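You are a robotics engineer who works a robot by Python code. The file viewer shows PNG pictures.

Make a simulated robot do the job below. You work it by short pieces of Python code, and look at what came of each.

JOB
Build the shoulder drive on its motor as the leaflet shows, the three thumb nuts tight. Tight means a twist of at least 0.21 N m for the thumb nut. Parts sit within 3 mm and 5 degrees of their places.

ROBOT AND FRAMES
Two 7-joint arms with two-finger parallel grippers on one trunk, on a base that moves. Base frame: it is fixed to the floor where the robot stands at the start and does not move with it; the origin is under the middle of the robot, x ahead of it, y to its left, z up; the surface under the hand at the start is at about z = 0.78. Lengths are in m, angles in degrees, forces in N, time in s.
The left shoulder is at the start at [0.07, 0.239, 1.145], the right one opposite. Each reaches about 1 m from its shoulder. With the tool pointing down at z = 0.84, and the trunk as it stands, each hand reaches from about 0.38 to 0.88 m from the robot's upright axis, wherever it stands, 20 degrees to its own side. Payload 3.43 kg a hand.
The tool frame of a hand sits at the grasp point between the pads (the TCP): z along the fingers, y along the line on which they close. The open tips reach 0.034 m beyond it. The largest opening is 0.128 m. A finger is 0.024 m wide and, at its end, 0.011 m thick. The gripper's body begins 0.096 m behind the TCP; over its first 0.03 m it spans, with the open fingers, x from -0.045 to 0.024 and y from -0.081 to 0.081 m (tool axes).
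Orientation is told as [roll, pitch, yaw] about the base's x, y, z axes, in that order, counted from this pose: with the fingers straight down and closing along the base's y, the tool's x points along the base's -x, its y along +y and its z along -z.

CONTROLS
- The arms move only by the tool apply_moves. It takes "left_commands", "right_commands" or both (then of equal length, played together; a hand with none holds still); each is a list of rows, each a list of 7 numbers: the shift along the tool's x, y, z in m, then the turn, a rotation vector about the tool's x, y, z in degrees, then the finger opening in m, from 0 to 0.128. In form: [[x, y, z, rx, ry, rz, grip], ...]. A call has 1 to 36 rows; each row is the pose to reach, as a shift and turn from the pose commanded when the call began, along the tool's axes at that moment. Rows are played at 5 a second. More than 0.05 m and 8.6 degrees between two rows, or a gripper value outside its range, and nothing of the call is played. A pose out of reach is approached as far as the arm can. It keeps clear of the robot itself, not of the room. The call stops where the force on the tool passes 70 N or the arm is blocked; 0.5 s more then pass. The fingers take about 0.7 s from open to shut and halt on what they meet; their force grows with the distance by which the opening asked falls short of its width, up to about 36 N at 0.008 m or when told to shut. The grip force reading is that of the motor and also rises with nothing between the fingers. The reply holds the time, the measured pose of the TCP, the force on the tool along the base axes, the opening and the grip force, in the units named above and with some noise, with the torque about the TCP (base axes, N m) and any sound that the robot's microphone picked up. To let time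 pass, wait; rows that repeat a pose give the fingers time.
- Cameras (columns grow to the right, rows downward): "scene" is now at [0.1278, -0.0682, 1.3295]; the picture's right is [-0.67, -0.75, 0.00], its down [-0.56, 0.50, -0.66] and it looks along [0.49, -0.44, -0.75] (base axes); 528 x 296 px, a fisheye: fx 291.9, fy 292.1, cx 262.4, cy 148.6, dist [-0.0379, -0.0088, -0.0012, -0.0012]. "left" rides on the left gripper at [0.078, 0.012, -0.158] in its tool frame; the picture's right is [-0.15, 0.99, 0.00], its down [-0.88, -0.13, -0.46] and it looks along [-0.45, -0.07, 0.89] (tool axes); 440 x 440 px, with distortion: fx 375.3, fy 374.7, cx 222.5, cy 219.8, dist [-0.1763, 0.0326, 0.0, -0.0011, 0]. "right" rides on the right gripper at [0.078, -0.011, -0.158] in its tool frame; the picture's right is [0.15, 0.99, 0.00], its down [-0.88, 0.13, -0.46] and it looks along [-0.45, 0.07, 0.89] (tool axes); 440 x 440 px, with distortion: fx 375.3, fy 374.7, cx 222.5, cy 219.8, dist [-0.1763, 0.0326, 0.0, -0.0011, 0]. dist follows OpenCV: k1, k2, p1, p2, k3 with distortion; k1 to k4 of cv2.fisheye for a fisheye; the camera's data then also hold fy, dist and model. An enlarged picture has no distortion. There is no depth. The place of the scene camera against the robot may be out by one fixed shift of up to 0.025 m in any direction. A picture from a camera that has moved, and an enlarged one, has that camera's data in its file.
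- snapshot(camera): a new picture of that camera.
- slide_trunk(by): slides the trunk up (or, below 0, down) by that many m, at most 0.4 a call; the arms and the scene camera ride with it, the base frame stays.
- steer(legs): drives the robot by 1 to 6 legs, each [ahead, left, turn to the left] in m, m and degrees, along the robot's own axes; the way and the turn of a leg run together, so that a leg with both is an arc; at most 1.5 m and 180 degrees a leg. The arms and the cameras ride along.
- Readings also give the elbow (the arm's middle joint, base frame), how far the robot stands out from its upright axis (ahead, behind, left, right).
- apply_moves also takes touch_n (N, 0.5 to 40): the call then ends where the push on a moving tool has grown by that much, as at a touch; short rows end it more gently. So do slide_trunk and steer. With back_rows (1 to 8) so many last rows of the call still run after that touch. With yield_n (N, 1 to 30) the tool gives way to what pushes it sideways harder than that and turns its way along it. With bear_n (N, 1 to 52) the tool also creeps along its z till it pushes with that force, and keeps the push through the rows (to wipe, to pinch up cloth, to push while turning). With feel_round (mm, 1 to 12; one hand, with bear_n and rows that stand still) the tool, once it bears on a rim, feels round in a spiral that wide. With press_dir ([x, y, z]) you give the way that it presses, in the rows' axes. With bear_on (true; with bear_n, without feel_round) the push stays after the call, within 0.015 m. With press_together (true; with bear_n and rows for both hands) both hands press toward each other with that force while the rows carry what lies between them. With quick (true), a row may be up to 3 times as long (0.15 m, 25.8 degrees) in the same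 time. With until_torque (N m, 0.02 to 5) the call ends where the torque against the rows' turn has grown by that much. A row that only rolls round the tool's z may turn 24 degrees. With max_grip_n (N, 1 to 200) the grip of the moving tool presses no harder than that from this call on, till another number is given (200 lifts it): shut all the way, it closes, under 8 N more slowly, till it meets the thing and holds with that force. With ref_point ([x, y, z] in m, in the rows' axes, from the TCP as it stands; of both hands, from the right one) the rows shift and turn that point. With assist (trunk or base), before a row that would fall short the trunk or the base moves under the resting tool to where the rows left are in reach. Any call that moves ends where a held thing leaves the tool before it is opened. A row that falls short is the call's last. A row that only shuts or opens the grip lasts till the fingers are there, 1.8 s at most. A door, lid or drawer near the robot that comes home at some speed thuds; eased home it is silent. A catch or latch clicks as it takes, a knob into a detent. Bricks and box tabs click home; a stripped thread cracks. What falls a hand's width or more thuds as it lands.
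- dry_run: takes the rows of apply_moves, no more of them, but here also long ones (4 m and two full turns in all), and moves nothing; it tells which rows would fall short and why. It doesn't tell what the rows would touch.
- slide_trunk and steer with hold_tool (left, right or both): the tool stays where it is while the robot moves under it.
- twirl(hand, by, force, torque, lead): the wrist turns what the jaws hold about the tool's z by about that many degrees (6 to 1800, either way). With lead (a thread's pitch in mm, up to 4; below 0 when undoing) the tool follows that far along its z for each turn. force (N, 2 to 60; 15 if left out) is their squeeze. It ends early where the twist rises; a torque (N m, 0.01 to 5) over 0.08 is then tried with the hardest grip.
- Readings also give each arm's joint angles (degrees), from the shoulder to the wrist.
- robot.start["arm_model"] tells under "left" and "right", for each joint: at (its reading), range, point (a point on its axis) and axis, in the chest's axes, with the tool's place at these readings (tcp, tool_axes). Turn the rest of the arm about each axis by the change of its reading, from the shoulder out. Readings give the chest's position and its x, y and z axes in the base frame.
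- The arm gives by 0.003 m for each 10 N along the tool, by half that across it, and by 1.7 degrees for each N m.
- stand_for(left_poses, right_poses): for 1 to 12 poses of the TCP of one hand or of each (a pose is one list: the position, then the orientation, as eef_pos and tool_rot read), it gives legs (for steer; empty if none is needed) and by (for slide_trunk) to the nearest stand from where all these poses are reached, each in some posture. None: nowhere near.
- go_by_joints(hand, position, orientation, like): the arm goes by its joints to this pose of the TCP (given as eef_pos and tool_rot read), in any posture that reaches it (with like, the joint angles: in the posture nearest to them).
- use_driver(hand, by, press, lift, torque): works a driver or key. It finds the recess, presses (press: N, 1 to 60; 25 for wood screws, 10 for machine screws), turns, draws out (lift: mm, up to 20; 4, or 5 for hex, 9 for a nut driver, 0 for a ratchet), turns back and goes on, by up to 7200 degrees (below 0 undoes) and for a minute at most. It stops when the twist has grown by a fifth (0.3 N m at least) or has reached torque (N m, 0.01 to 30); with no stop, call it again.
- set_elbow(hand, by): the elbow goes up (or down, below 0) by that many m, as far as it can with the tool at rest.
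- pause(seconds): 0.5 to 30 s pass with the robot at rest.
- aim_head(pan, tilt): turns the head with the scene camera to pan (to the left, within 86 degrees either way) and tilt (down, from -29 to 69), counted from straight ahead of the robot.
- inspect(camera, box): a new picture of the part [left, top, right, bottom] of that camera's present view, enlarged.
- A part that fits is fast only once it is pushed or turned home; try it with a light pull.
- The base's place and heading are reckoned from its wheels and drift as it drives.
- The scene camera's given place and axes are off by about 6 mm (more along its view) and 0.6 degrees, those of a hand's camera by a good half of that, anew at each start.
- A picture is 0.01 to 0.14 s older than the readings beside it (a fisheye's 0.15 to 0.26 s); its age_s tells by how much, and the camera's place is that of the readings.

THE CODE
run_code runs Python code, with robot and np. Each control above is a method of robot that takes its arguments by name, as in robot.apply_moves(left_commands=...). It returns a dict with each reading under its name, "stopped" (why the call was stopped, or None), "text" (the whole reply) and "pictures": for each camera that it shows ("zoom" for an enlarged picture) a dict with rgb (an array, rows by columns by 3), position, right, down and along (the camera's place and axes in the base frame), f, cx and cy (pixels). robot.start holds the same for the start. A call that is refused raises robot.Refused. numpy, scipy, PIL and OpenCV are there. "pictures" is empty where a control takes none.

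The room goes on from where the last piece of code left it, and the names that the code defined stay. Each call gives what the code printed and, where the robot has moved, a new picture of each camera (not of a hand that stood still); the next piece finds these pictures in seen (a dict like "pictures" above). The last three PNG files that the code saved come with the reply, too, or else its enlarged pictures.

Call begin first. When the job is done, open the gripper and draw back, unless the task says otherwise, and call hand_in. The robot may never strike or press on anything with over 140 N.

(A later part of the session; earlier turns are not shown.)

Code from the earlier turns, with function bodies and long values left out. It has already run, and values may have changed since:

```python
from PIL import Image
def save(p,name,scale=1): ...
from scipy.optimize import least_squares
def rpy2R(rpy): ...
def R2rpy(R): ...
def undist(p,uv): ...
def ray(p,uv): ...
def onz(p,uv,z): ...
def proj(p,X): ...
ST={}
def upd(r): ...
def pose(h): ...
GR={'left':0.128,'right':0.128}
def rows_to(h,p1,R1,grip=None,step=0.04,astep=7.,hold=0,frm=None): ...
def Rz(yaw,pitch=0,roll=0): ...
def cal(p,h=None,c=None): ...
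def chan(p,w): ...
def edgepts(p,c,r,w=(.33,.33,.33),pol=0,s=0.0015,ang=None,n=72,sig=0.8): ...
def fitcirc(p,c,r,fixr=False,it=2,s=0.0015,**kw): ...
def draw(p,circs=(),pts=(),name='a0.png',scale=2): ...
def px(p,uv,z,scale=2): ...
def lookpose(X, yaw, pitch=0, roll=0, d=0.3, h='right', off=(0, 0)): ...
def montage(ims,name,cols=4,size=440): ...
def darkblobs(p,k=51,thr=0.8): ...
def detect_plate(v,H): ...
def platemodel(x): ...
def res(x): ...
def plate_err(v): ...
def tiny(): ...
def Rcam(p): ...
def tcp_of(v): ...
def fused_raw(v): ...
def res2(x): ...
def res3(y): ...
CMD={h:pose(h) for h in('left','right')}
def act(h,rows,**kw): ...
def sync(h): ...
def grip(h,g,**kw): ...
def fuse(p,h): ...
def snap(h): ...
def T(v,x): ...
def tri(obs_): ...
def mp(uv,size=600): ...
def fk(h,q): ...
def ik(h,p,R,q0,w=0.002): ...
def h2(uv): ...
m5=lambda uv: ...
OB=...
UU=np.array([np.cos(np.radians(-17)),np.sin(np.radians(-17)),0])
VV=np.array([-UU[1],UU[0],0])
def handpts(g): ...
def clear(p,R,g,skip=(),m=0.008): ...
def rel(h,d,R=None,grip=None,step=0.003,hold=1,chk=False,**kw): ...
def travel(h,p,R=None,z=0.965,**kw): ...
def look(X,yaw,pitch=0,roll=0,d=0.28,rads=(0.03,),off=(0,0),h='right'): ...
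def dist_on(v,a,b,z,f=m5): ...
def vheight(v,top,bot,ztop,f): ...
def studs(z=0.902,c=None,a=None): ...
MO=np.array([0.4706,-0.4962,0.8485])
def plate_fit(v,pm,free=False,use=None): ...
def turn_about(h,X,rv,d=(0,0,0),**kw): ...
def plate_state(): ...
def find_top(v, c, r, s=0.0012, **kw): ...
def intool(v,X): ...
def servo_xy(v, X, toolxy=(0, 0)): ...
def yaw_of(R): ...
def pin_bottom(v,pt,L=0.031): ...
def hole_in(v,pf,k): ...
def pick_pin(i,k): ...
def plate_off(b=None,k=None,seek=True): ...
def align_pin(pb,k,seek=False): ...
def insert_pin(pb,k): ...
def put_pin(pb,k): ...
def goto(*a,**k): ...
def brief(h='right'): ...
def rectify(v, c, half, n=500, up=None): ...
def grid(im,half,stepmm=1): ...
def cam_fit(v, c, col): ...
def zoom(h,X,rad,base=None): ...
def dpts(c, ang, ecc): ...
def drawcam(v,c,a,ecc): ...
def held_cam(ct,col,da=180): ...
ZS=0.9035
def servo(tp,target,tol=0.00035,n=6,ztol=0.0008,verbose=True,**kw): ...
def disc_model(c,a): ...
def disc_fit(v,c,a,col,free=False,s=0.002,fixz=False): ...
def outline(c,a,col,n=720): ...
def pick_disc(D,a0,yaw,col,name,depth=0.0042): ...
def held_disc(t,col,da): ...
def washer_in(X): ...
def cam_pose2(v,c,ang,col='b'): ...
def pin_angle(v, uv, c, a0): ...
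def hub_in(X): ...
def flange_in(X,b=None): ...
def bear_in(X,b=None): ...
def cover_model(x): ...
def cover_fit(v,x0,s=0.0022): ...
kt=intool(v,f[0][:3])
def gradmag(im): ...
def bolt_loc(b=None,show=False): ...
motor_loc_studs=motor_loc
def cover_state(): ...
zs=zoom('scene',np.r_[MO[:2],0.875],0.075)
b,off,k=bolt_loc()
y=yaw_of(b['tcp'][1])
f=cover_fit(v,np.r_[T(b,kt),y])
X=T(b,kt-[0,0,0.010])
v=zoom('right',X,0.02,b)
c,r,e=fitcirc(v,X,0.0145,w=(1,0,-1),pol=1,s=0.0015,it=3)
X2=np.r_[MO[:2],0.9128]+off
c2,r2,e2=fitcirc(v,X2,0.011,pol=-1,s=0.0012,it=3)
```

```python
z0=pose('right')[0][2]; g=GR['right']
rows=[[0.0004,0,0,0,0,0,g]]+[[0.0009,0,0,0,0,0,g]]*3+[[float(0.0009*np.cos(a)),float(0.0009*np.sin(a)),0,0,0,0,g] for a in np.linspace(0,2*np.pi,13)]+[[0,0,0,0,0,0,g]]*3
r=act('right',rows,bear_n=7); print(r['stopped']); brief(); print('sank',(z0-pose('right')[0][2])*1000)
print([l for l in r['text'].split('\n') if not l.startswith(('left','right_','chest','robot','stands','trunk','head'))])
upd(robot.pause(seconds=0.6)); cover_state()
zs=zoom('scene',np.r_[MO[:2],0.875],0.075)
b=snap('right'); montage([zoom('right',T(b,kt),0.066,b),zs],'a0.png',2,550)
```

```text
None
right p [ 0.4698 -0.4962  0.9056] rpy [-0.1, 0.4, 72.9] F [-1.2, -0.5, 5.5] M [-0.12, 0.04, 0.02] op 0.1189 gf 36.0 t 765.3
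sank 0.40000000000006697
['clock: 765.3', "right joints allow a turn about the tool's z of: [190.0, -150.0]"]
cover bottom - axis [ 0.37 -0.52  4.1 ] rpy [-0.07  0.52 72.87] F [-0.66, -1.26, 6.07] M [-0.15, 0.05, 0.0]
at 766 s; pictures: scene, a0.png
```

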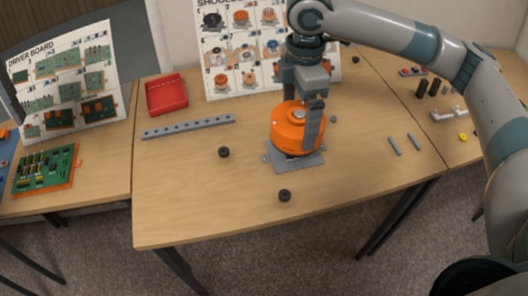

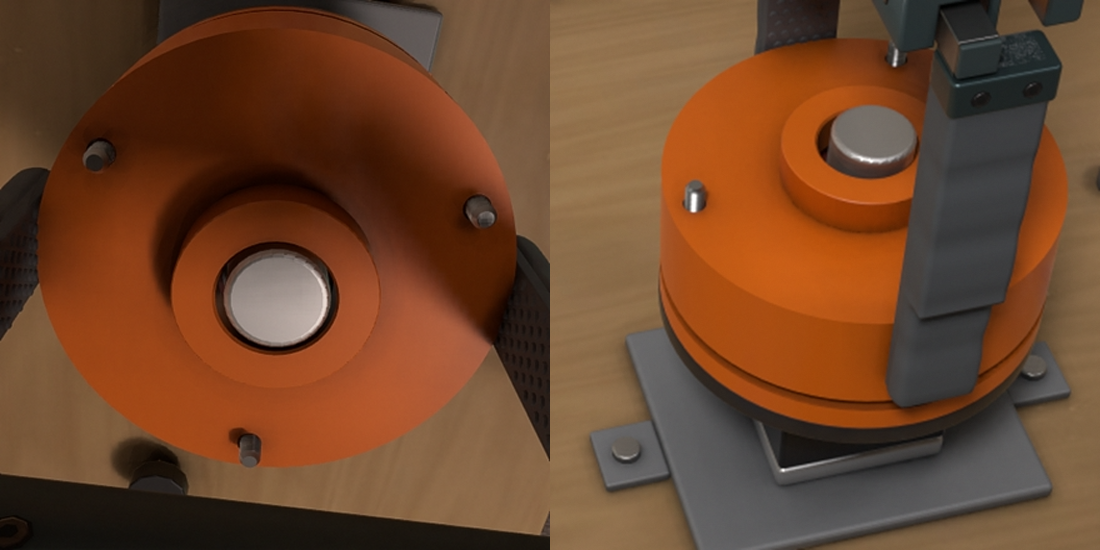

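```python
rel('right',[0,0,0.002],step=0.001,hold=2); print(ST['right_mean force'])
grip('right',0.128); upd(robot.pause(seconds=0.5)); rel('right',[0,0,0.05],step=0.006,hold=2)
motor_loc=motor_loc_studs
def top_state(show=True):
    b,off,k=motor_loc_studs(); print('studs',k,off*1000)
    v=zoom('right',np.r_[MO[:2],0.90],0.066,b)
    zs=zoom('scene',np.r_[MO[:2],0.885],0.075)
    return b,off,v,zs
b,off,v,zs=top_state(); v2=zoom('right',np.r_[MO[:2],0.91],0.03,b)
i2=draw(v2,[(np.r_[MO[:2],0.9113]+off,0.0125),(np.r_[MO[:2],0.9065]+off,0.015),(np.r_[MO[:2],0.9065]+off,0.025)],[],None)
montage([i2,zs],'a0.png',2,650)
```

```text
[1.22, -1.24, 2.24]
studs 3 [ 0.3066 -0.8873  0.8272]
at 771 s; pictures: scene, right, a0.png
```

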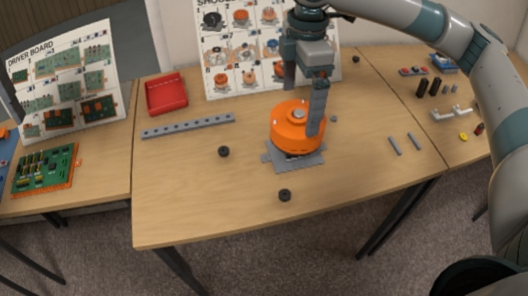

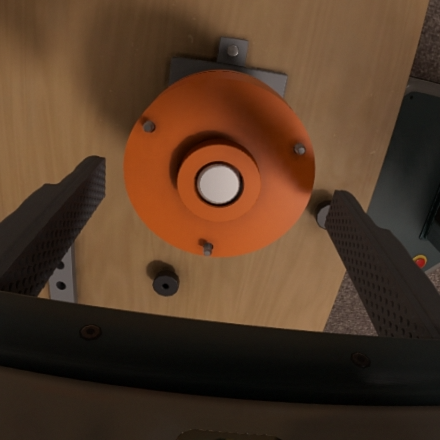

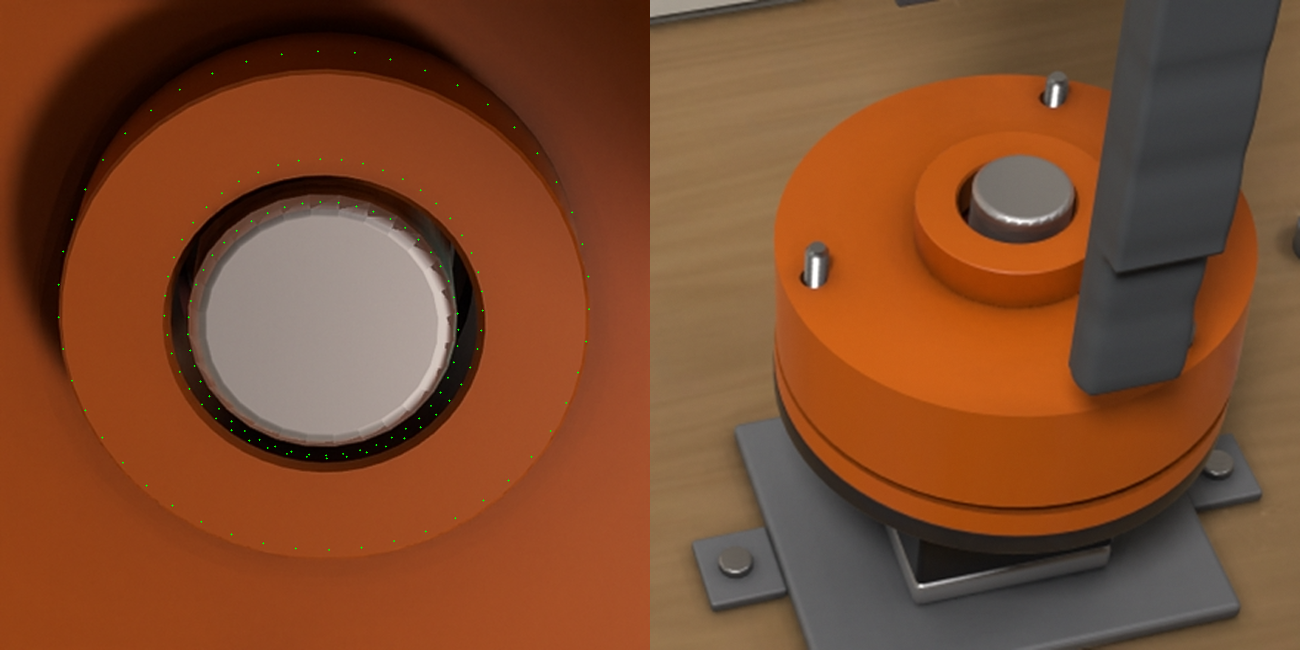

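```python
R=Rz(-17); c=MO-0.0008*VV
goto('right',[c[0],c[1],0.965],R,grip=0.034,chk=False); goto('right',[c[0],c[1],0.950],R,step=0.004,hold=2,chk=False)
r=rel('right',[0,0,-0.013],step=0.0008,touch_n=2.5); brief(); zb=CMD['right'][0][2]-0.034; print('boss top',zb)
rel('right',[0,0,0.0008],hold=2)
b,off,k=motor_loc_studs(); print((b['tcp'][0]-off-MO)*1000,k)
r=grip('right',0.0,max_grip_n=10); upd(robot.pause(seconds=0.6)); brief(); print(ST['right_mean force'])
zs=zoom('scene',np.r_[MO[:2],0.885],0.075); b=snap('right')
montage([zoom('right',np.r_[MO[:2],0.905],0.06,b),zs],'a0.png',2,550)
```

```text
STOP: stopped in row 10 (right hand): the force on the tool changed by
right p [ 0.4703 -0.497   0.9431] rpy [0.1, 0.2, -17.0] F [0.0, 1.0, 0.2] M [0.0, 0.01, 0.0] op 0.0338 gf 0.0 t 778.5
boss top 0.9091
[-0.1222 -0.3652 94.9842] 1
right p [ 0.4705 -0.497   0.9421] rpy [-0.1, 0.0, -17.1] F [-0.2, -0.6, -0.5] M [-0.04, 0.02, 0.01] op 0.0243 gf 8.5 t 780.9
[-0.57, -1.07, 0.27]
at 781 s; pictures: scene, right, a0.png
```

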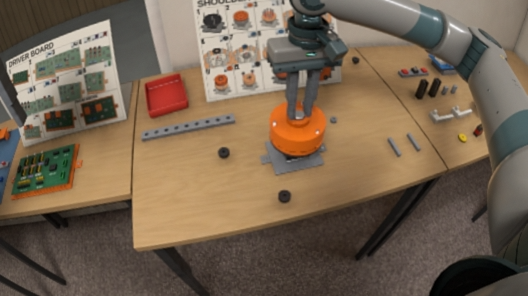

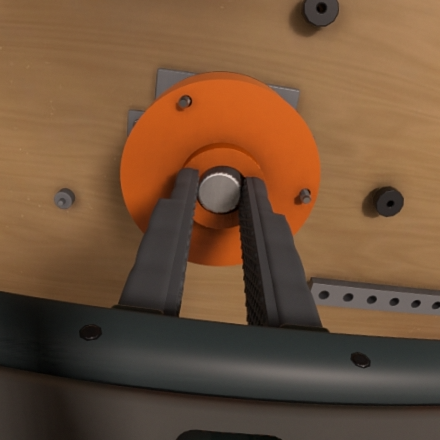

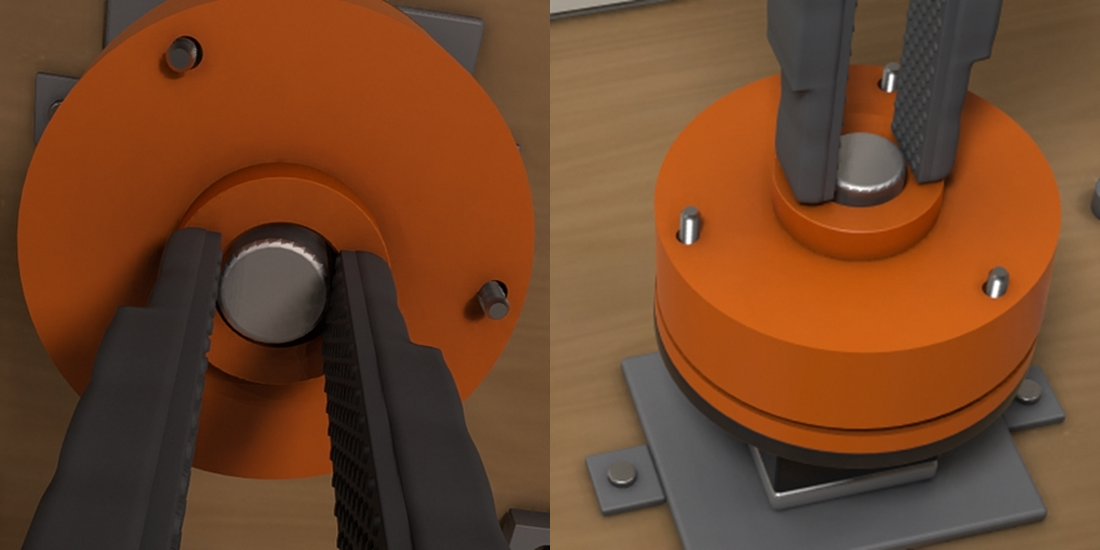

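```python
for i in range(3):
    rel('right',0.0007*VV,hold=3); print(ST['right_mean force'],ST['right_opening'])
g=GR['right']
rows=[[float(0.0008*np.sin(a)),float(0.0005*(np.cos(a)-1)),0,0,0,0,g] for a in np.linspace(0,2*np.pi,11)]+[[0,0,0,0,0,0,g]]*3
r=act('right',rows); print(ST['right_mean force']); brief()
print([l for l in r['text'].split('\n') if not l.startswith(('left','right','chest','robot','stands','trunk','head'))])
zs=zoom('scene',np.r_[MO[:2],0.885],0.075); b=snap('right')
montage([zoom('right',np.r_[MO[:2],0.905],0.06,b),zs],'a0.png',2,550)
```

```text
[-0.19, -0.95, -0.23] 0.0243
[-0.69, -0.69, 0.08] 0.0243
[-0.71, -1.5, -0.11] 0.0243
[-0.53, -0.93, 0.42]
right p [ 0.4724 -0.4946  0.9434] rpy [-0.2, 0.0, -17.1] F [-0.8, -1.0, -0.2] M [-0.03, 0.0, -0.03] op 0.0243 gf 8.5 t 786.5
['clock: 786.5']
at 787 s; pictures: scene, a0.png
```

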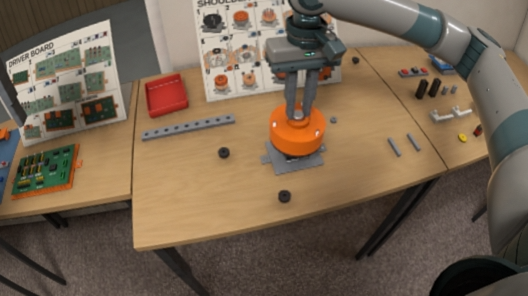

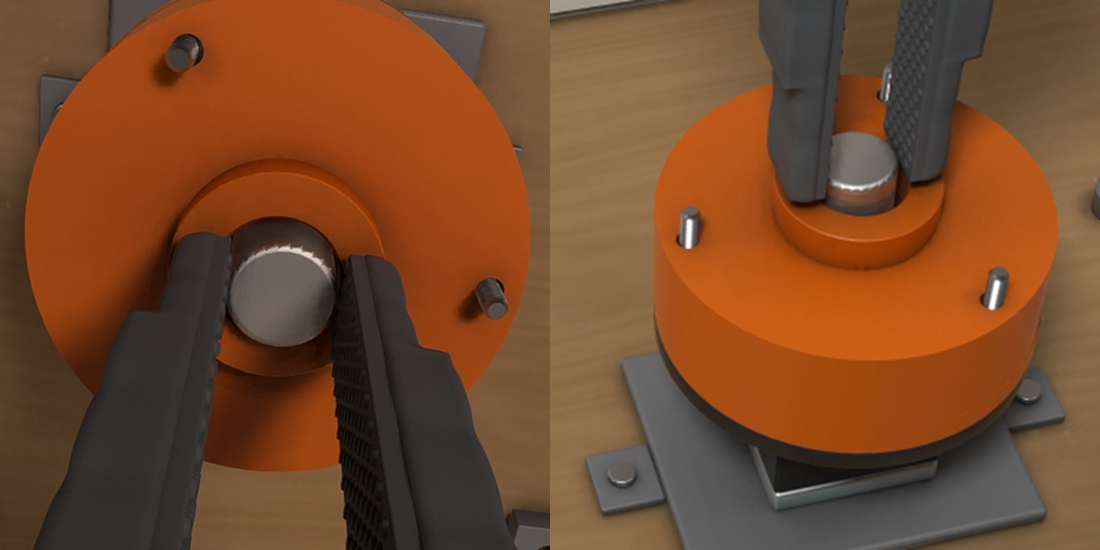

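```python
rel('right',-0.0014*VV-0.0005*UU,step=0.0007,hold=3); print(ST['right_mean force'])
grip('right',0.034,max_grip_n=200); rel('right',[0,0,0.025],step=0.005,hold=1); goto('right',grip=0.128,hold=2,chk=False)
b,off,k=motor_loc_studs(); print(k,off*1000)
v=zoom('right',np.r_[MO[:2],0.895],0.066,b)
c,r,e=fitcirc(v,np.r_[MO[:2],0.892]+off,0.0598,w=(1,0,-1),pol=-1,s=0.002,it=3,ang=np.arange(-100,70,3.)); print('cover rim',(c-off-MO)*1000,r,e)
i1=draw(v,[(np.r_[MO[:2],0.892]+off,0.06),(np.r_[MO[:2],0.903]+off,0.025),(np.r_[MO[:2],0.9113]+off,0.0125)],[],None)
N1=np.array([0.379,-0.406,0.799]); N2=np.array([0.5504,-0.350,0.799])
OB['motor']=(MO[0],MO[1],0.062,0.904)
goto('right',[0.48,-0.42,0.97],Rz(-17))
nv=[look(N2,-17,10,0,0.28,(0.022,))[0],look(N2,-50,-32,0,0.30,(0.022,))[0]]
zs=zoom('scene',N1,0.03)
montage([i1]+nv+[zs],'a0.png',2,550)
```

```text
[0.05, -0.09, -0.16]
1 [ 0.4618 -0.8237  0.    ]
cover rim [-0.4538  0.6936 43.5   ] 0.060192639842258186 0.0603289107237899
at 798 s; pictures: scene, right, a0.png
```

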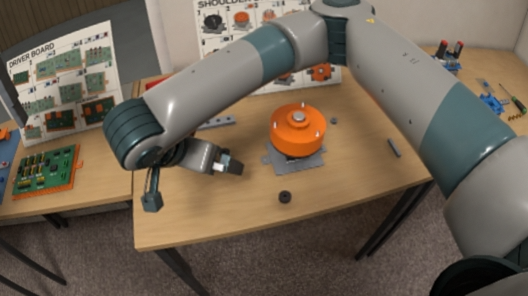

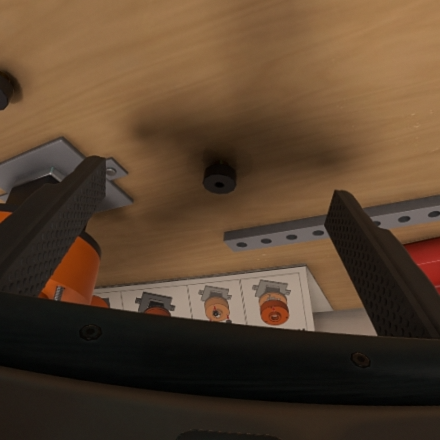

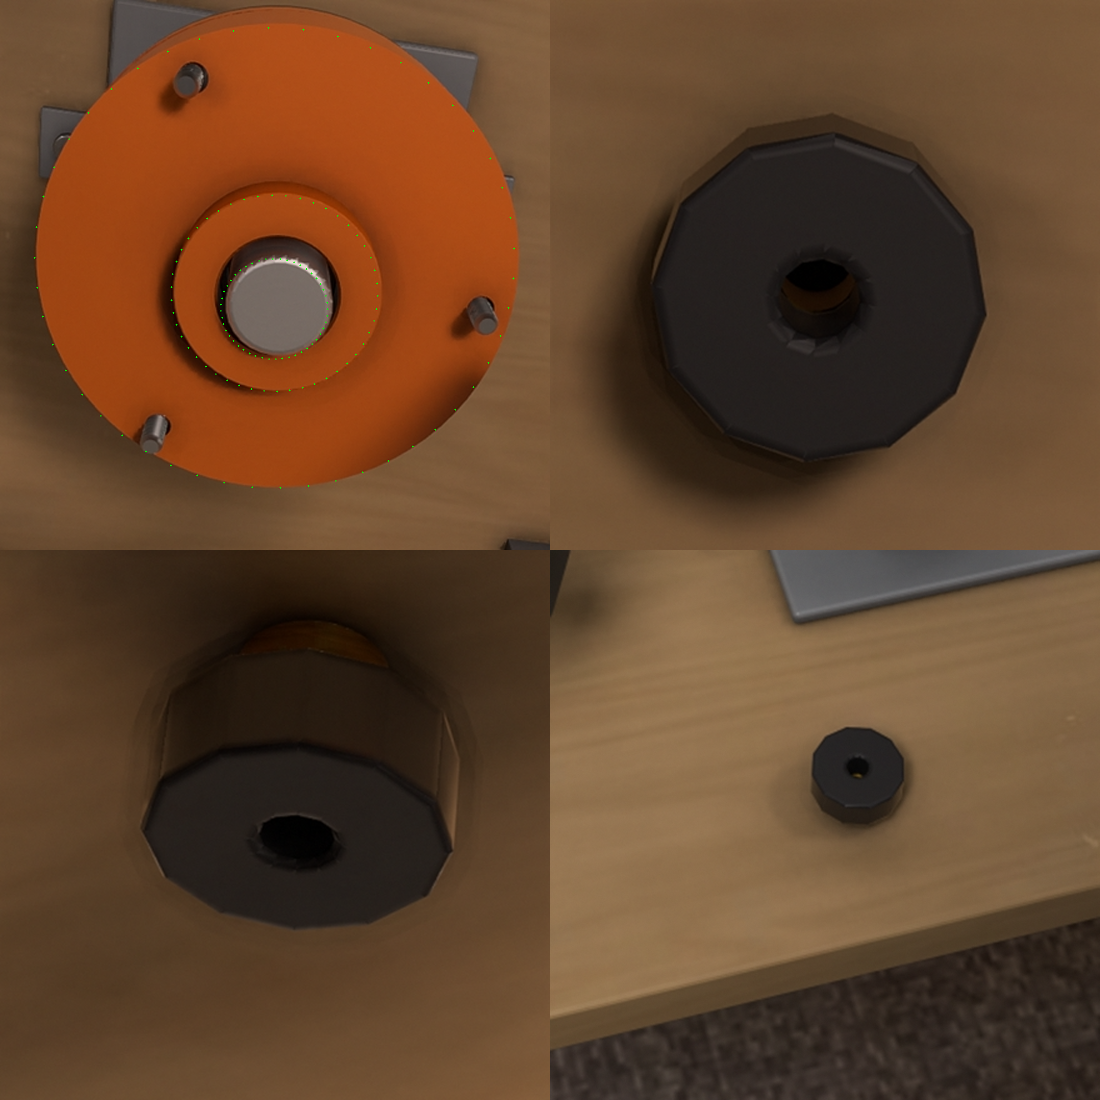

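```python
m55=lambda uv:mp(uv,550)
t=tri([(nv[0],m55((820,298))),(nv[1],m55((297,838)))]); print(t); zt=t[0][2]
print('corners',dist_on(nv[0],(652,284),(986,313),zt,m55),'knob h',vheight(nv[1],(297,743),(311,650),zt,m55),'bore',dist_on(nv[0],(780,298),(860,298),zt-.001,m55))
d=ray(nv[1],m55((314,620)))[0]; Xb=onz(nv[1],m55((314,620)),0.780); print('collar r',np.linalg.norm(Xb[:2]-t[0][:2]))
def nut_fit(v,c,a0=None,Rn=0.0150,s=0.002):
    # fit the 12-gon of the knob's top face; returns centre and the direction of one flat
    c=np.array(c,float); img0=np.log(chan(v,(1,0,0))+6)-0.6*np.log(chan(v,(0,0,1))+6)
    c1,r1,e1=fitcirc(v,c,0.0039,pol=0,s=0.0008,it=1) if False else (c,0,0)
    y=yaw_of(v['tcp'][1])
    for it in range(3):
        E,st=edgepts(v,c,0.0146,w=(1,0,-0.7),pol=1,s=s if it==0 else 0.0009,ang=np.arange(0,360,2.))
        def f(x):
            D=E-x[:2]/1000; a=np.degrees(np.arctan2(D[:,1],D[:,0]))-x[2]; a=(a+15)%30-15
            return np.linalg.norm(D,axis=1)*np.cos(np.radians(a))*1000-x[3]
        os_=[least_squares(f,[c[0]*1000,c[1]*1000,a,14.4],loss='cauchy',f_scale=0.08) for a in(0,7.5,15,22.5)]
        o=min(os_,key=lambda o:o.cost); c=np.r_[o.x[:2]/1000,c[2]]
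    return c,o.x[2]%30,o.x[3],float(np.median(np.abs(o.fun)))
def drawnut(v,c,a,ap):
    t=np.radians(a+15+30*np.arange(12)); return draw(v,[(c,0.003)],list(c+ap/1000/np.cos(np.radians(15))*np.stack([np.cos(t),np.sin(t),0*t],1)),None)
N2=t[0].copy(); f=nut_fit(nv[0],N2); print(f)
Image.fromarray(drawnut(nv[0],*f[:3])).resize((600,600)).save('a0.png')
```

```text
(array([ 0.5522, -0.3506,  0.7983]), array([0.42, 0.42]))
corners 27.953062542386558 knob h 10.415559209169366 bore 6.69159168030035
collar r 0.008210661891362167
(array([ 0.5518, -0.3509,  0.7983]), np.float64(1.8932806296832576), np.float64(13.62493854457043), 0.07975340011074117)
at 798 s; pictures: a0.png
```

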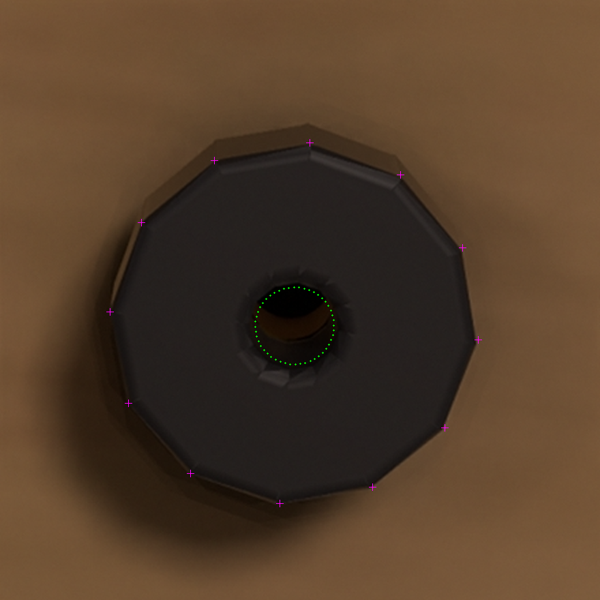

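```python
N2=f[0].copy(); yaw=f[1]-30
travel('right',N2+[0,0,0.05],Rz(yaw),grip=0.004,hold=2,skip=['nut2'])
r=rel('right',[0,0,-0.02],step=0.001,touch_n=2.5); brief(); ZN=CMD['right'][0][2]-0.034; print('nut top',ZN)
rel('right',[0,0,0.008],step=0.004,hold=0); grip('right',0.042)
N2[2]=ZN
v=zoom('right',N2,0.02); f=nut_fit(v,N2); print(f,intool(v,f[0])*1000)
Image.fromarray(drawnut(v,*f[:3])).resize((600,600)).save('a0.png')
```

```text
STOP: stopped in row 18 (right hand): the force on the tool changed by
right p [ 0.5518 -0.3503  0.8345] rpy [0.1, 0.0, -28.1] F [0.2, 0.4, 0.4] M [0.03, 0.03, -0.05] op 0.0037 gf 0.1 t 806.2
nut top 0.8005
(array([ 0.5506, -0.3507,  0.8005]), np.float64(1.5956764029733237), np.float64(14.466618365270502), 0.18751832690854098) [ 1.2752 -0.233  41.9921]
at 808 s; pictures: scene, right, a0.png
```

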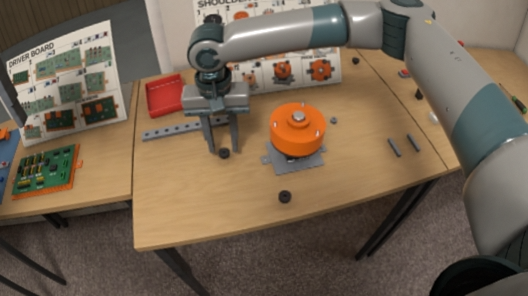

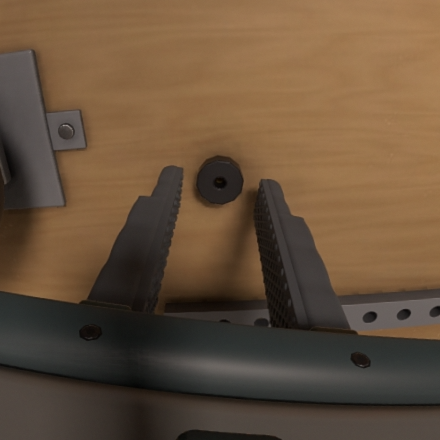

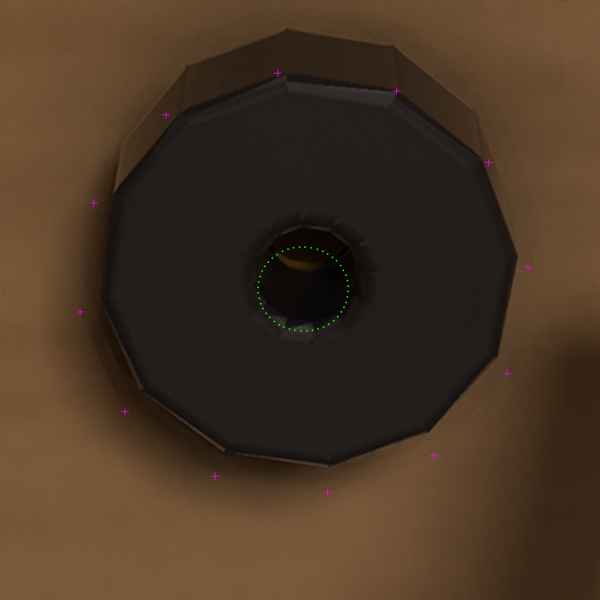

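```python
def nut_fit(v,c,s=0.0028,ang=None):
    c=np.array(c,float)
    for it in range(3):
        E,st=edgepts(v,c,0.0138,w=(1,0,-0.7),pol=1,s=[s,0.0012,0.0007][it],ang=np.arange(0,360,2.) if ang is None else ang)
        def f(x):
            D=E-x[:2]/1000; a=np.degrees(np.arctan2(D[:,1],D[:,0]))-x[2]; a=(a+15)%30-15
            return np.linalg.norm(D,axis=1)*np.cos(np.radians(a))*1000-13.55
        o=min([least_squares(f,[c[0]*1000,c[1]*1000,a],loss='cauchy',f_scale=0.12) for a in(0,7.5,15,22.5)],key=lambda o:o.cost); c=np.r_[o.x[:2]/1000,c[2]]
    return c,o.x[2]%30,13.55,round(float(np.median(np.abs(o.fun))),2)
ZN=0.800
def pick_nut(N,name):
    N=np.r_[N[:2],ZN]
    v=zoom('right',N,0.02); f=nut_fit(v,N); y=yaw_of(CMD['right'][1]); yaw=y+((f[1]-y+15)%30-15); print(f,yaw)
    d=servo_xy(v,f[0]); goto('right',np.r_[(CMD['right'][0]+d)[:2],ZN+0.034-0.0065],Rz(yaw),step=0.003,hold=2,chk=False)
    for it in range(6):
        v=zoom('right',f[0],0.02); f=nut_fit(v,f[0]); t=intool(v,f[0]); print('  ',(t*1000).round(2),f[1].round(1),f[3])
        if abs(t[0])<0.0003 and abs(t[1])<0.0006: break
        rel('right',servo_xy(v,f[0])*0.7,hold=2)
    grip('right',0.0); brief(); y=yaw_of(v['tcp'][1]); ang=np.r_[y+np.arange(-50,51,2.),y+180+np.arange(-50,51,2.)]
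    v=zoom('right',f[0],0.02); f=nut_fit(v,f[0],s=0.0012,ang=ang); t=intool(v,f[0]); print('gripped',(t*1000).round(2),f[1].round(1),f[3])
    rel('right',[0,0,0.02],step=0.004,hold=1); OB.pop(name,None)
    b=snap('right'); v=zoom('right',T(b,t),0.02,b); f=nut_fit(v,T(b,t),s=0.0012,ang=ang); t=intool(v,f[0]); print('lifted',(t*1000).round(2),f[1].round(1),f[3])
    Image.fromarray(drawnut(v,*f[:3])).resize((500,500)).save('a0.png')
    return t
nt=pick_nut(N2,'nut2')
```

```text
(array([ 0.5499, -0.3501,  0.8   ]), np.float64(1.7435785718652599), 13.55, 0.04) -28.256421428134736
   [ 0.1   0.73 27.56] 1.7 0.04
   [-0.14  0.67 27.62] 1.6 0.04
   [-0.32 -0.36 27.73] 1.7 0.05
   [ 0.25 -0.37 27.8 ] 1.6 0.05
right p [ 0.5493 -0.3497  0.8282] rpy [0.0, 0.1, -28.2] F [0.0, -0.5, -1.0] M [0.02, 0.01, 0.0] op 0.0269 gf 35.5 t 812.7
gripped [ 0.22  0.03 27.81] 1.9 0.04
lifted [ 0.23  0.02 27.81] 1.8 0.03
at 814 s; pictures: scene, right, a0.png
```

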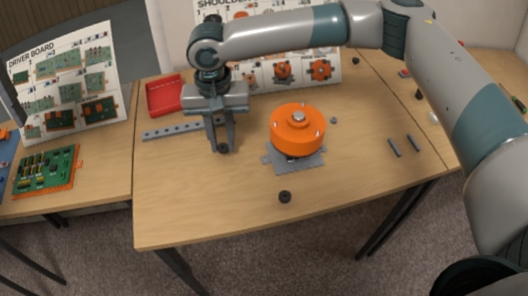

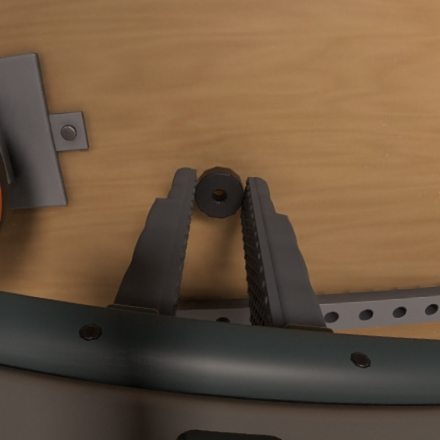

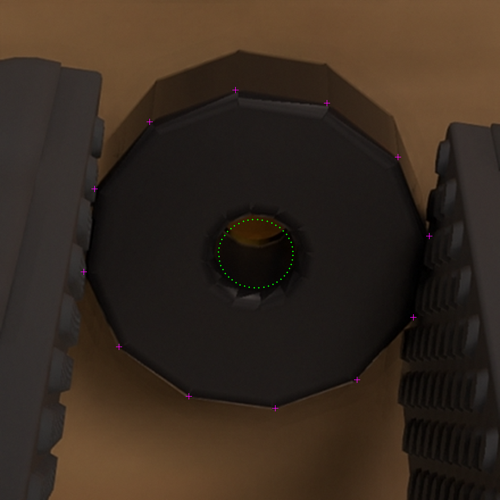

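```python
STD=studs(ZS,MO,-47.03); FREE={0,1,2}
def motor_loc(b=None,show=False):
    b=b or snap('right'); D=[];ims=[]
    for j in FREE:
        s=STD[j]; u=proj(b,s); ts=intool(b,s)
        if not(15<u[0]<425 and 15<u[1]<290): continue
        if np.hypot(ts[0],ts[1])<0.02 and ts[2]<0.09: continue
        v=zoom('right',s,0.01,b); c,r,e=find_top(v,s,0.002,0.0022); ims.append(draw(v,[(c,r)],[s],None,1))
        if e<0.06 and abs(r-0.002)<0.00012: D.append(c-s)
    if show and ims: montage(ims,'a1.png',len(ims),300)
    return b,(np.mean(D,0) if D else np.zeros(3)),len(D)
nb=nt+[0,0,0.020]; R=Rz(73); S=STD[0]; tg=S-R@np.r_[nt[:2],0]
travel('right',[tg[0],tg[1],1.0],R,z=1.0,step=0.03); goto('right',hold=2)
b,off,k=motor_loc(show=True); print(off*1000,k)
goto('right',[tg[0],tg[1],0.965],R,step=0.006,hold=2,chk=False)
b,off,d=servo(nb,S+[0,0,0.0018],touch_n=3,tol=0.0003,n=8); brief()
zs=zoom('scene',S,0.035); montage([zoom('right',T(b,nb),0.03,b),zs],'a0.png',2,500)
```

```text
[-0.2379 -0.2799  0.    ] 2
  n 1 err [ -0.97  -0.45 -12.08] off [-0.6 -0.2  0. ]
  n 1 err [ 0.96 -0.    0.17] off [-0.  -0.5  0. ]
  n 1 err [0.97 0.21 0.17] off [ 0.3 -0.3  0. ]
  n 1 err [-0.11  0.33  0.25] off [ 0.  -0.1  0. ]
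  n 1 err [-0.14  0.3   0.19] off [-0.1  0.   0. ]
  n 1 err [-0.44 -0.43 -0.2 ] off [ 0.2 -0.1  0. ]
  n 1 err [-0.4  -0.55 -0.11] off [ 0.1 -0.4  0. ]
  n 1 err [ 0.32  0.53 -0.35] off [-0.1 -0.2  0. ]
right p [ 0.5054 -0.5348  0.9537] rpy [0.3, 0.1, 72.9] F [-0.2, 0.3, 0.1] M [0.03, 0.0, -0.03] op 0.0269 gf 36.2 t 828.3
at 828 s; pictures: scene, right, a1.png, a0.png
```

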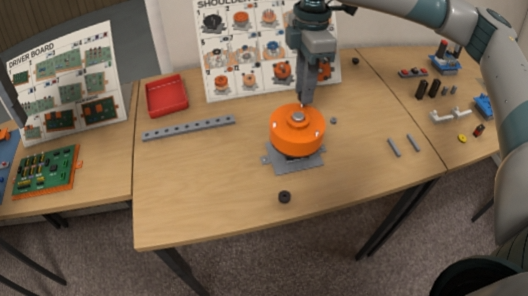

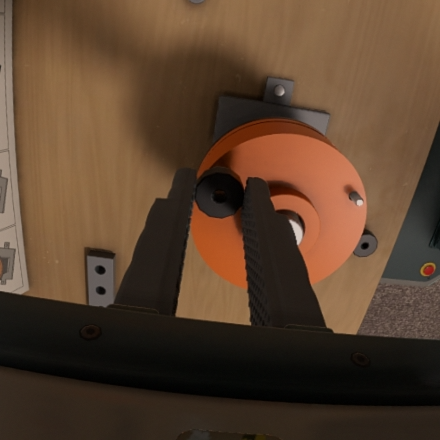

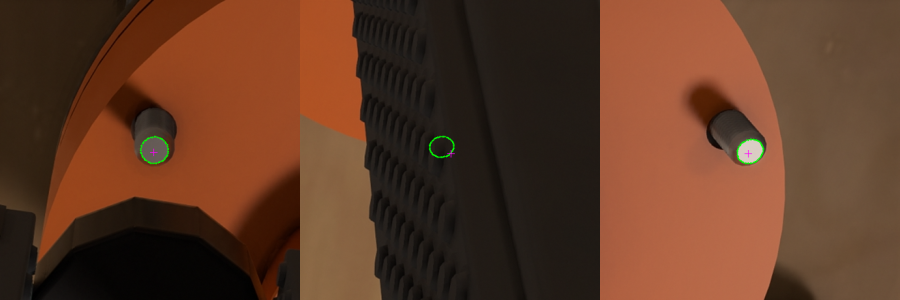

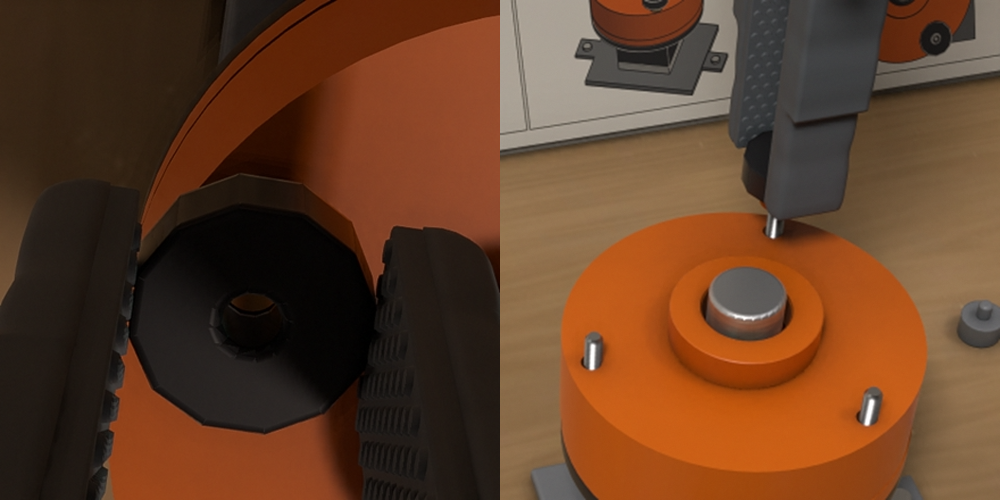

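```python
r=rel('right',[0.0002,0.0003,-0.009],step=0.0006,touch_n=3,hold=1); upd(robot.pause(seconds=0.6)); brief(); print(ST['right_mean force'])
b,off,k=motor_loc(); print('nut bottom - stud tip',(T(b,nb)-off-S)*1000,k)
print([l for l in r['text'].split('\n') if not l.startswith(('left','right_','chest','robot','stands','trunk','head'))])
zs=zoom('scene',S,0.035); montage([zoom('right',T(b,nb),0.03,b),zs],'a0.png',2,500)
```

```text
right p [ 0.5063 -0.5333  0.9447] rpy [0.3, 0.1, 72.9] F [-0.1, -1.0, -1.1] M [-0.01, -0.01, 0.01] op 0.0269 gf 36.2 t 832.5
[-0.49, -0.68, -0.19]
nut bottom - stud tip [ 0.244   0.1285 -6.811 ] 1
['clock: 831.9', "right joints allow a turn about the tool's z of: [200.0, -140.0]"]
at 833 s; pictures: scene, right, a0.png
```

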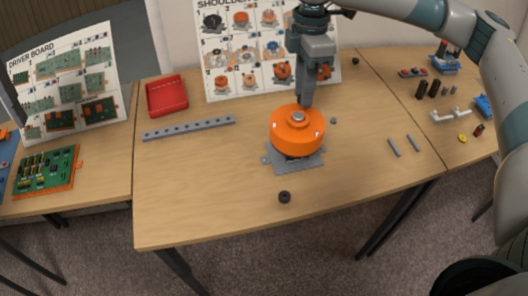

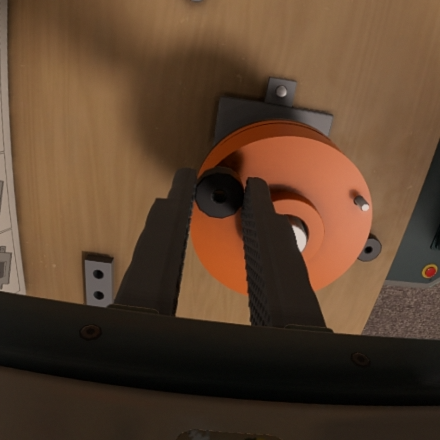

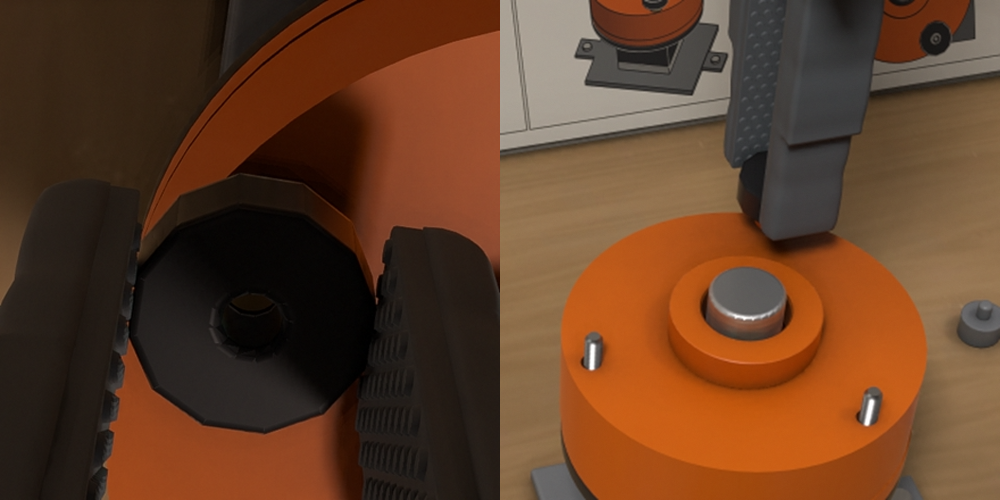

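```python
r=rel('right',[0,0,-0.006],step=0.0006,touch_n=3,hold=1); upd(robot.pause(seconds=0.6)); brief(); print(ST['right_mean force'])
b,off,k=motor_loc(); print('nut bottom - stud tip',(T(b,nb)-off-S)*1000,k)
def extra(r): print([l for l in r['text'].split('\n') if not l.startswith(('left','right_','chest','robot x','stands','trunk','head','clock'))])
extra(r); tiny()
```

```text
STOP: stopped in row 6 (right hand): the force on the tool changed by 
right p [ 0.5055 -0.5349  0.944 ] rpy [0.3, 0.0, 72.9] F [0.5, 1.4, -0.2] M [0.04, 0.02, 0.04] op 0.0269 gf 35.4 t 834.9
[0.66, -0.04, -0.51]
nut bottom - stud tip [ 0.3306 -0.6083 -7.3311] 1
["right joints allow a turn about the tool's z of: [200.0, -140.0]", "stopped in row 6 (right hand): the force on the tool changed by as much as was asked; the commanded pose now lies on the row's line, as far along as the tool got"]
at 835 s; pictures: scene, t.png
```

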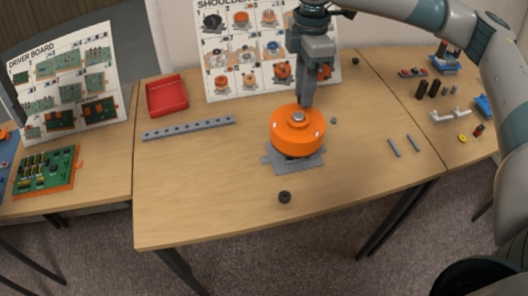

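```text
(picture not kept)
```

```python
g=GR['right']; z0=pose('right')[0][2]
rows=[[0,0,0,0,0,0,g]]*2+[[0,0,0,0,0,float(a),g] for a in np.arange(10,171,10)]
r=act('right',rows,bear_n=3,until_torque=0.2); extra(r); brief(); print('sank',(z0-pose('right')[0][2])*1000)
upd(robot.pause(seconds=0.6)); print(ST['right_mean force'],ST['right_moment'])
z1=pose('right')[0][2]
r=rel('right',[0,0,0.0022],step=0.0005,hold=3,touch_n=5); print(ST['right_mean force']); brief()
tiny()
```

```text
["right joints allow a turn about the tool's z of: [30.0, -310.0]"]
right p [ 0.5054 -0.5351  0.9435] rpy [-0.1, -0.1, -96.9] F [-1.3, -2.3, 2.1] M [0.0, -0.06, 0.01] op 0.0269 gf 36.0 t 839.3
sank 0.49999999999994493
[-1.08, -1.11, 2.73] [-0.04, -0.05, 0.06]
STOP: stopped in row 7 (right hand): the force on the tool changed by 
[-1.91, 0.36, -5.31]
right p [ 0.5054 -0.5352  0.9435] rpy [-0.1, -0.1, -96.9] F [1.3, 0.0, -1.4] M [0.0, -0.04, -0.04] op 0.0269 gf 36.3 t 841.8
at 842 s; pictures: scene, right, t.png
```

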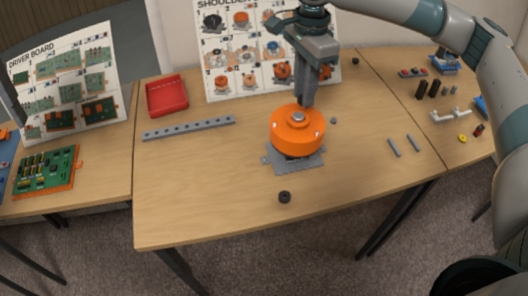

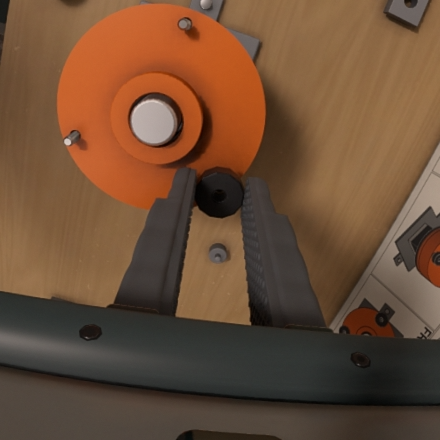

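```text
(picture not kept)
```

```python
r=upd(robot.twirl(hand='right',by=1800,force=15,torque=0.3,lead=1.0)); sync('right'); GR['right']=ST['right_opening']
extra(r); brief(); print(ST['right_joint angles']); tiny()
```

```text
['fingers rolled: 1090.0', 'strokes: 7']
right p [ 0.5062 -0.5345  0.9391] rpy [-0.7, -0.1, -106.2] F [-0.7, 0.2, 0.0] M [0.01, 0.02, -0.01] op 0.042 gf 0.0 t 909.0
[67.9, 37.5, -54.3, 106.1, 78.5, -115.3, 150.3]
at 909 s; pictures: scene, right, t.png
```

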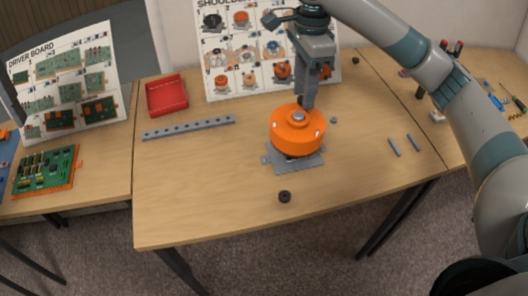

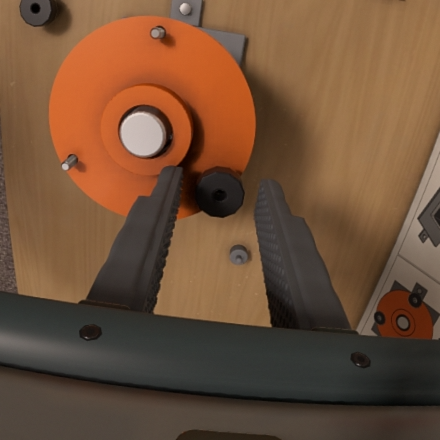

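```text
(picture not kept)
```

```python
print(r['stopped']); print({k:v for k,v in r.items() if k not in ST or not k.startswith(('left','right','pict','text'))}.keys()); print(r['text'][-900:])
b=snap('right'); v=zoom('right',np.r_[S[:2],0.912],0.022,b); f=nut_fit(v,np.r_[S[:2],0.912],s=0.0015); print(f)
zs=zoom('scene',S,0.035); montage([drawnut(v,*f[:3]),zs],'a0.png',2,500)
```

```text
None
dict_keys(['stopped', 'text', 'clock', 'trunk travel left (down, up)', 'robot x, y, heading', 'stands out', 'chest position', 'chest axes', 'head pan, tilt', 'fingers rolled', 'strokes', 'pictures'])
[-1.1, 0.2, -0.1]
left_mean force: [-0.02, -0.07, 0.22]
left_moment: [0.0, 0.03, -0.01]
left_opening: 0.1279
left_grip_force: 0.0
left_joint angles: [117.8, 62.3, -88.0, 117.4, 114.6, -107.2, 58.6]
left_elbow: [0.4384, 0.3503, 1.264]
right_eef_pos: [0.5062, -0.5345, 0.9391]
right_tool_rot: [-0.7, -0.1, -106.2]
right_wrist_force: [-0.7, 0.2, 0.0]
right_mean force: [0.06, 0.03, -0.08]
right_moment: [0.01, 0.02, -0.01]
right_opening: 0.042
right_grip_force: 0.0
right_joint angles: [67.9, 37.5, -54.3, 106.1, 78.5, -115.3, 150.3]
right_elbow: [0.2599, -0.7277, 1.0413]
trunk travel left (down, up): [-0.641, 0.299]
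robot x, y, heading: [0.0036, -0.1478, -16.6]
stands out: [0.655, 0.299, 0.678, 0.564]
chest position: [0.0116, -0.1511, 1.1578]
chest axes: [[0.9587, -0.2843, -0.0038], [0.2843, 0.9587, -0.0006], [0.0038, -0.0005, 1.0]]
head pan, tilt: [-15.0, 50.0]
fingers rolled: 1090.0
strokes: 7
(array([ 0.5064, -0.5336,  0.912 ]), np.float64(14.49523137702806), 13.55, 0.08)
at 909 s; pictures: a0.png
```

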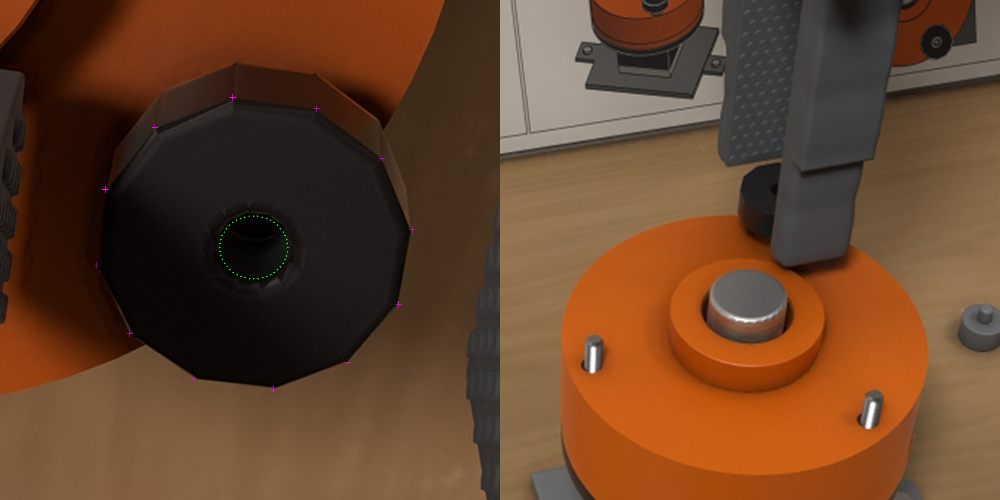

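```python
r=upd(robot.set_elbow(hand='right',by=0.12)); sync('right'); print(ST['right_joint angles'],ST['right_elbow']); brief()
def centre_on_nut(S,ztop,yaw=None,dz=0.0065):
    X=np.r_[S[:2],ztop]
    if yaw is not None: goto('right',None,Rz(yaw),astep=8,hold=1,chk=False)
    for it in range(5):
        v=zoom('right',X,0.022); f=nut_fit(v,X,s=0.002); t=intool(v,f[0]); print('  ',(t*1000).round(2),f[1].round(1),f[3])
        e=np.array([t[0],t[1]]); ez=(0.034-dz)-t[2]
        if np.linalg.norm(e)<0.0006 and abs(ez)<0.0007: break
        if it<4: rel('right',servo_xy(v,f[0])*0.7+[0,0,ez*0.8],hold=2)
    return f
f=centre_on_nut(S,0.9125,-100)
r=upd(robot.twirl(hand='right',by=720,force=15,torque=0.3,lead=1.0)); sync('right'); GR['right']=ST['right_opening']
print(r['stopped']); extra(r); brief(); print(ST['right_joint angles']); tiny()
```

```text
[84.3, 42.8, -78.0, 106.1, 88.5, -99.3, 152.8] [0.2517, -0.7527, 1.1269]
right p [ 0.5061 -0.5342  0.9391] rpy [-0.6, -0.2, -106.6] F [1.1, 0.5, 0.7] M [0.01, 0.01, -0.01] op 0.042 gf 0.2 t 910.5
   [ 1.28 -0.64 26.98] 14.2 0.12
   [-0.25  0.25 28.1 ] 15.3 0.07
the twist at the wrist rose to the torque asked for
['fingers rolled: 396.0', 'strokes: 7', 'stopped: the twist at the wrist rose to the torque asked for']
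right p [ 0.5062 -0.5334  0.9424] rpy [0.1, 0.7, 36.0] F [0.5, 0.7, -0.3] M [0.04, 0.01, -0.03] op 0.0423 gf 0.1 t 965.4
[74.1, 39.9, -63.0, 106.3, 82.5, -109.7, 9.7]
at 965 s; pictures: scene, right, t.png
```

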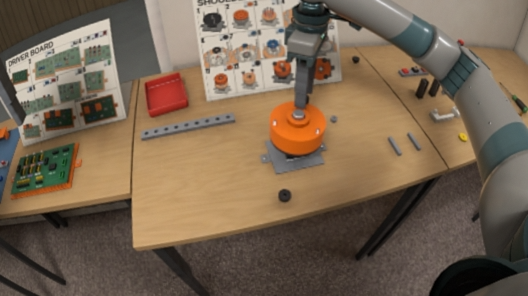

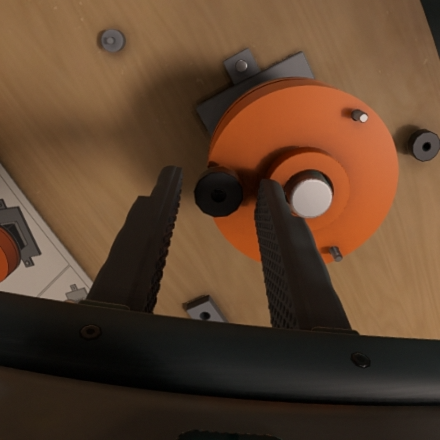

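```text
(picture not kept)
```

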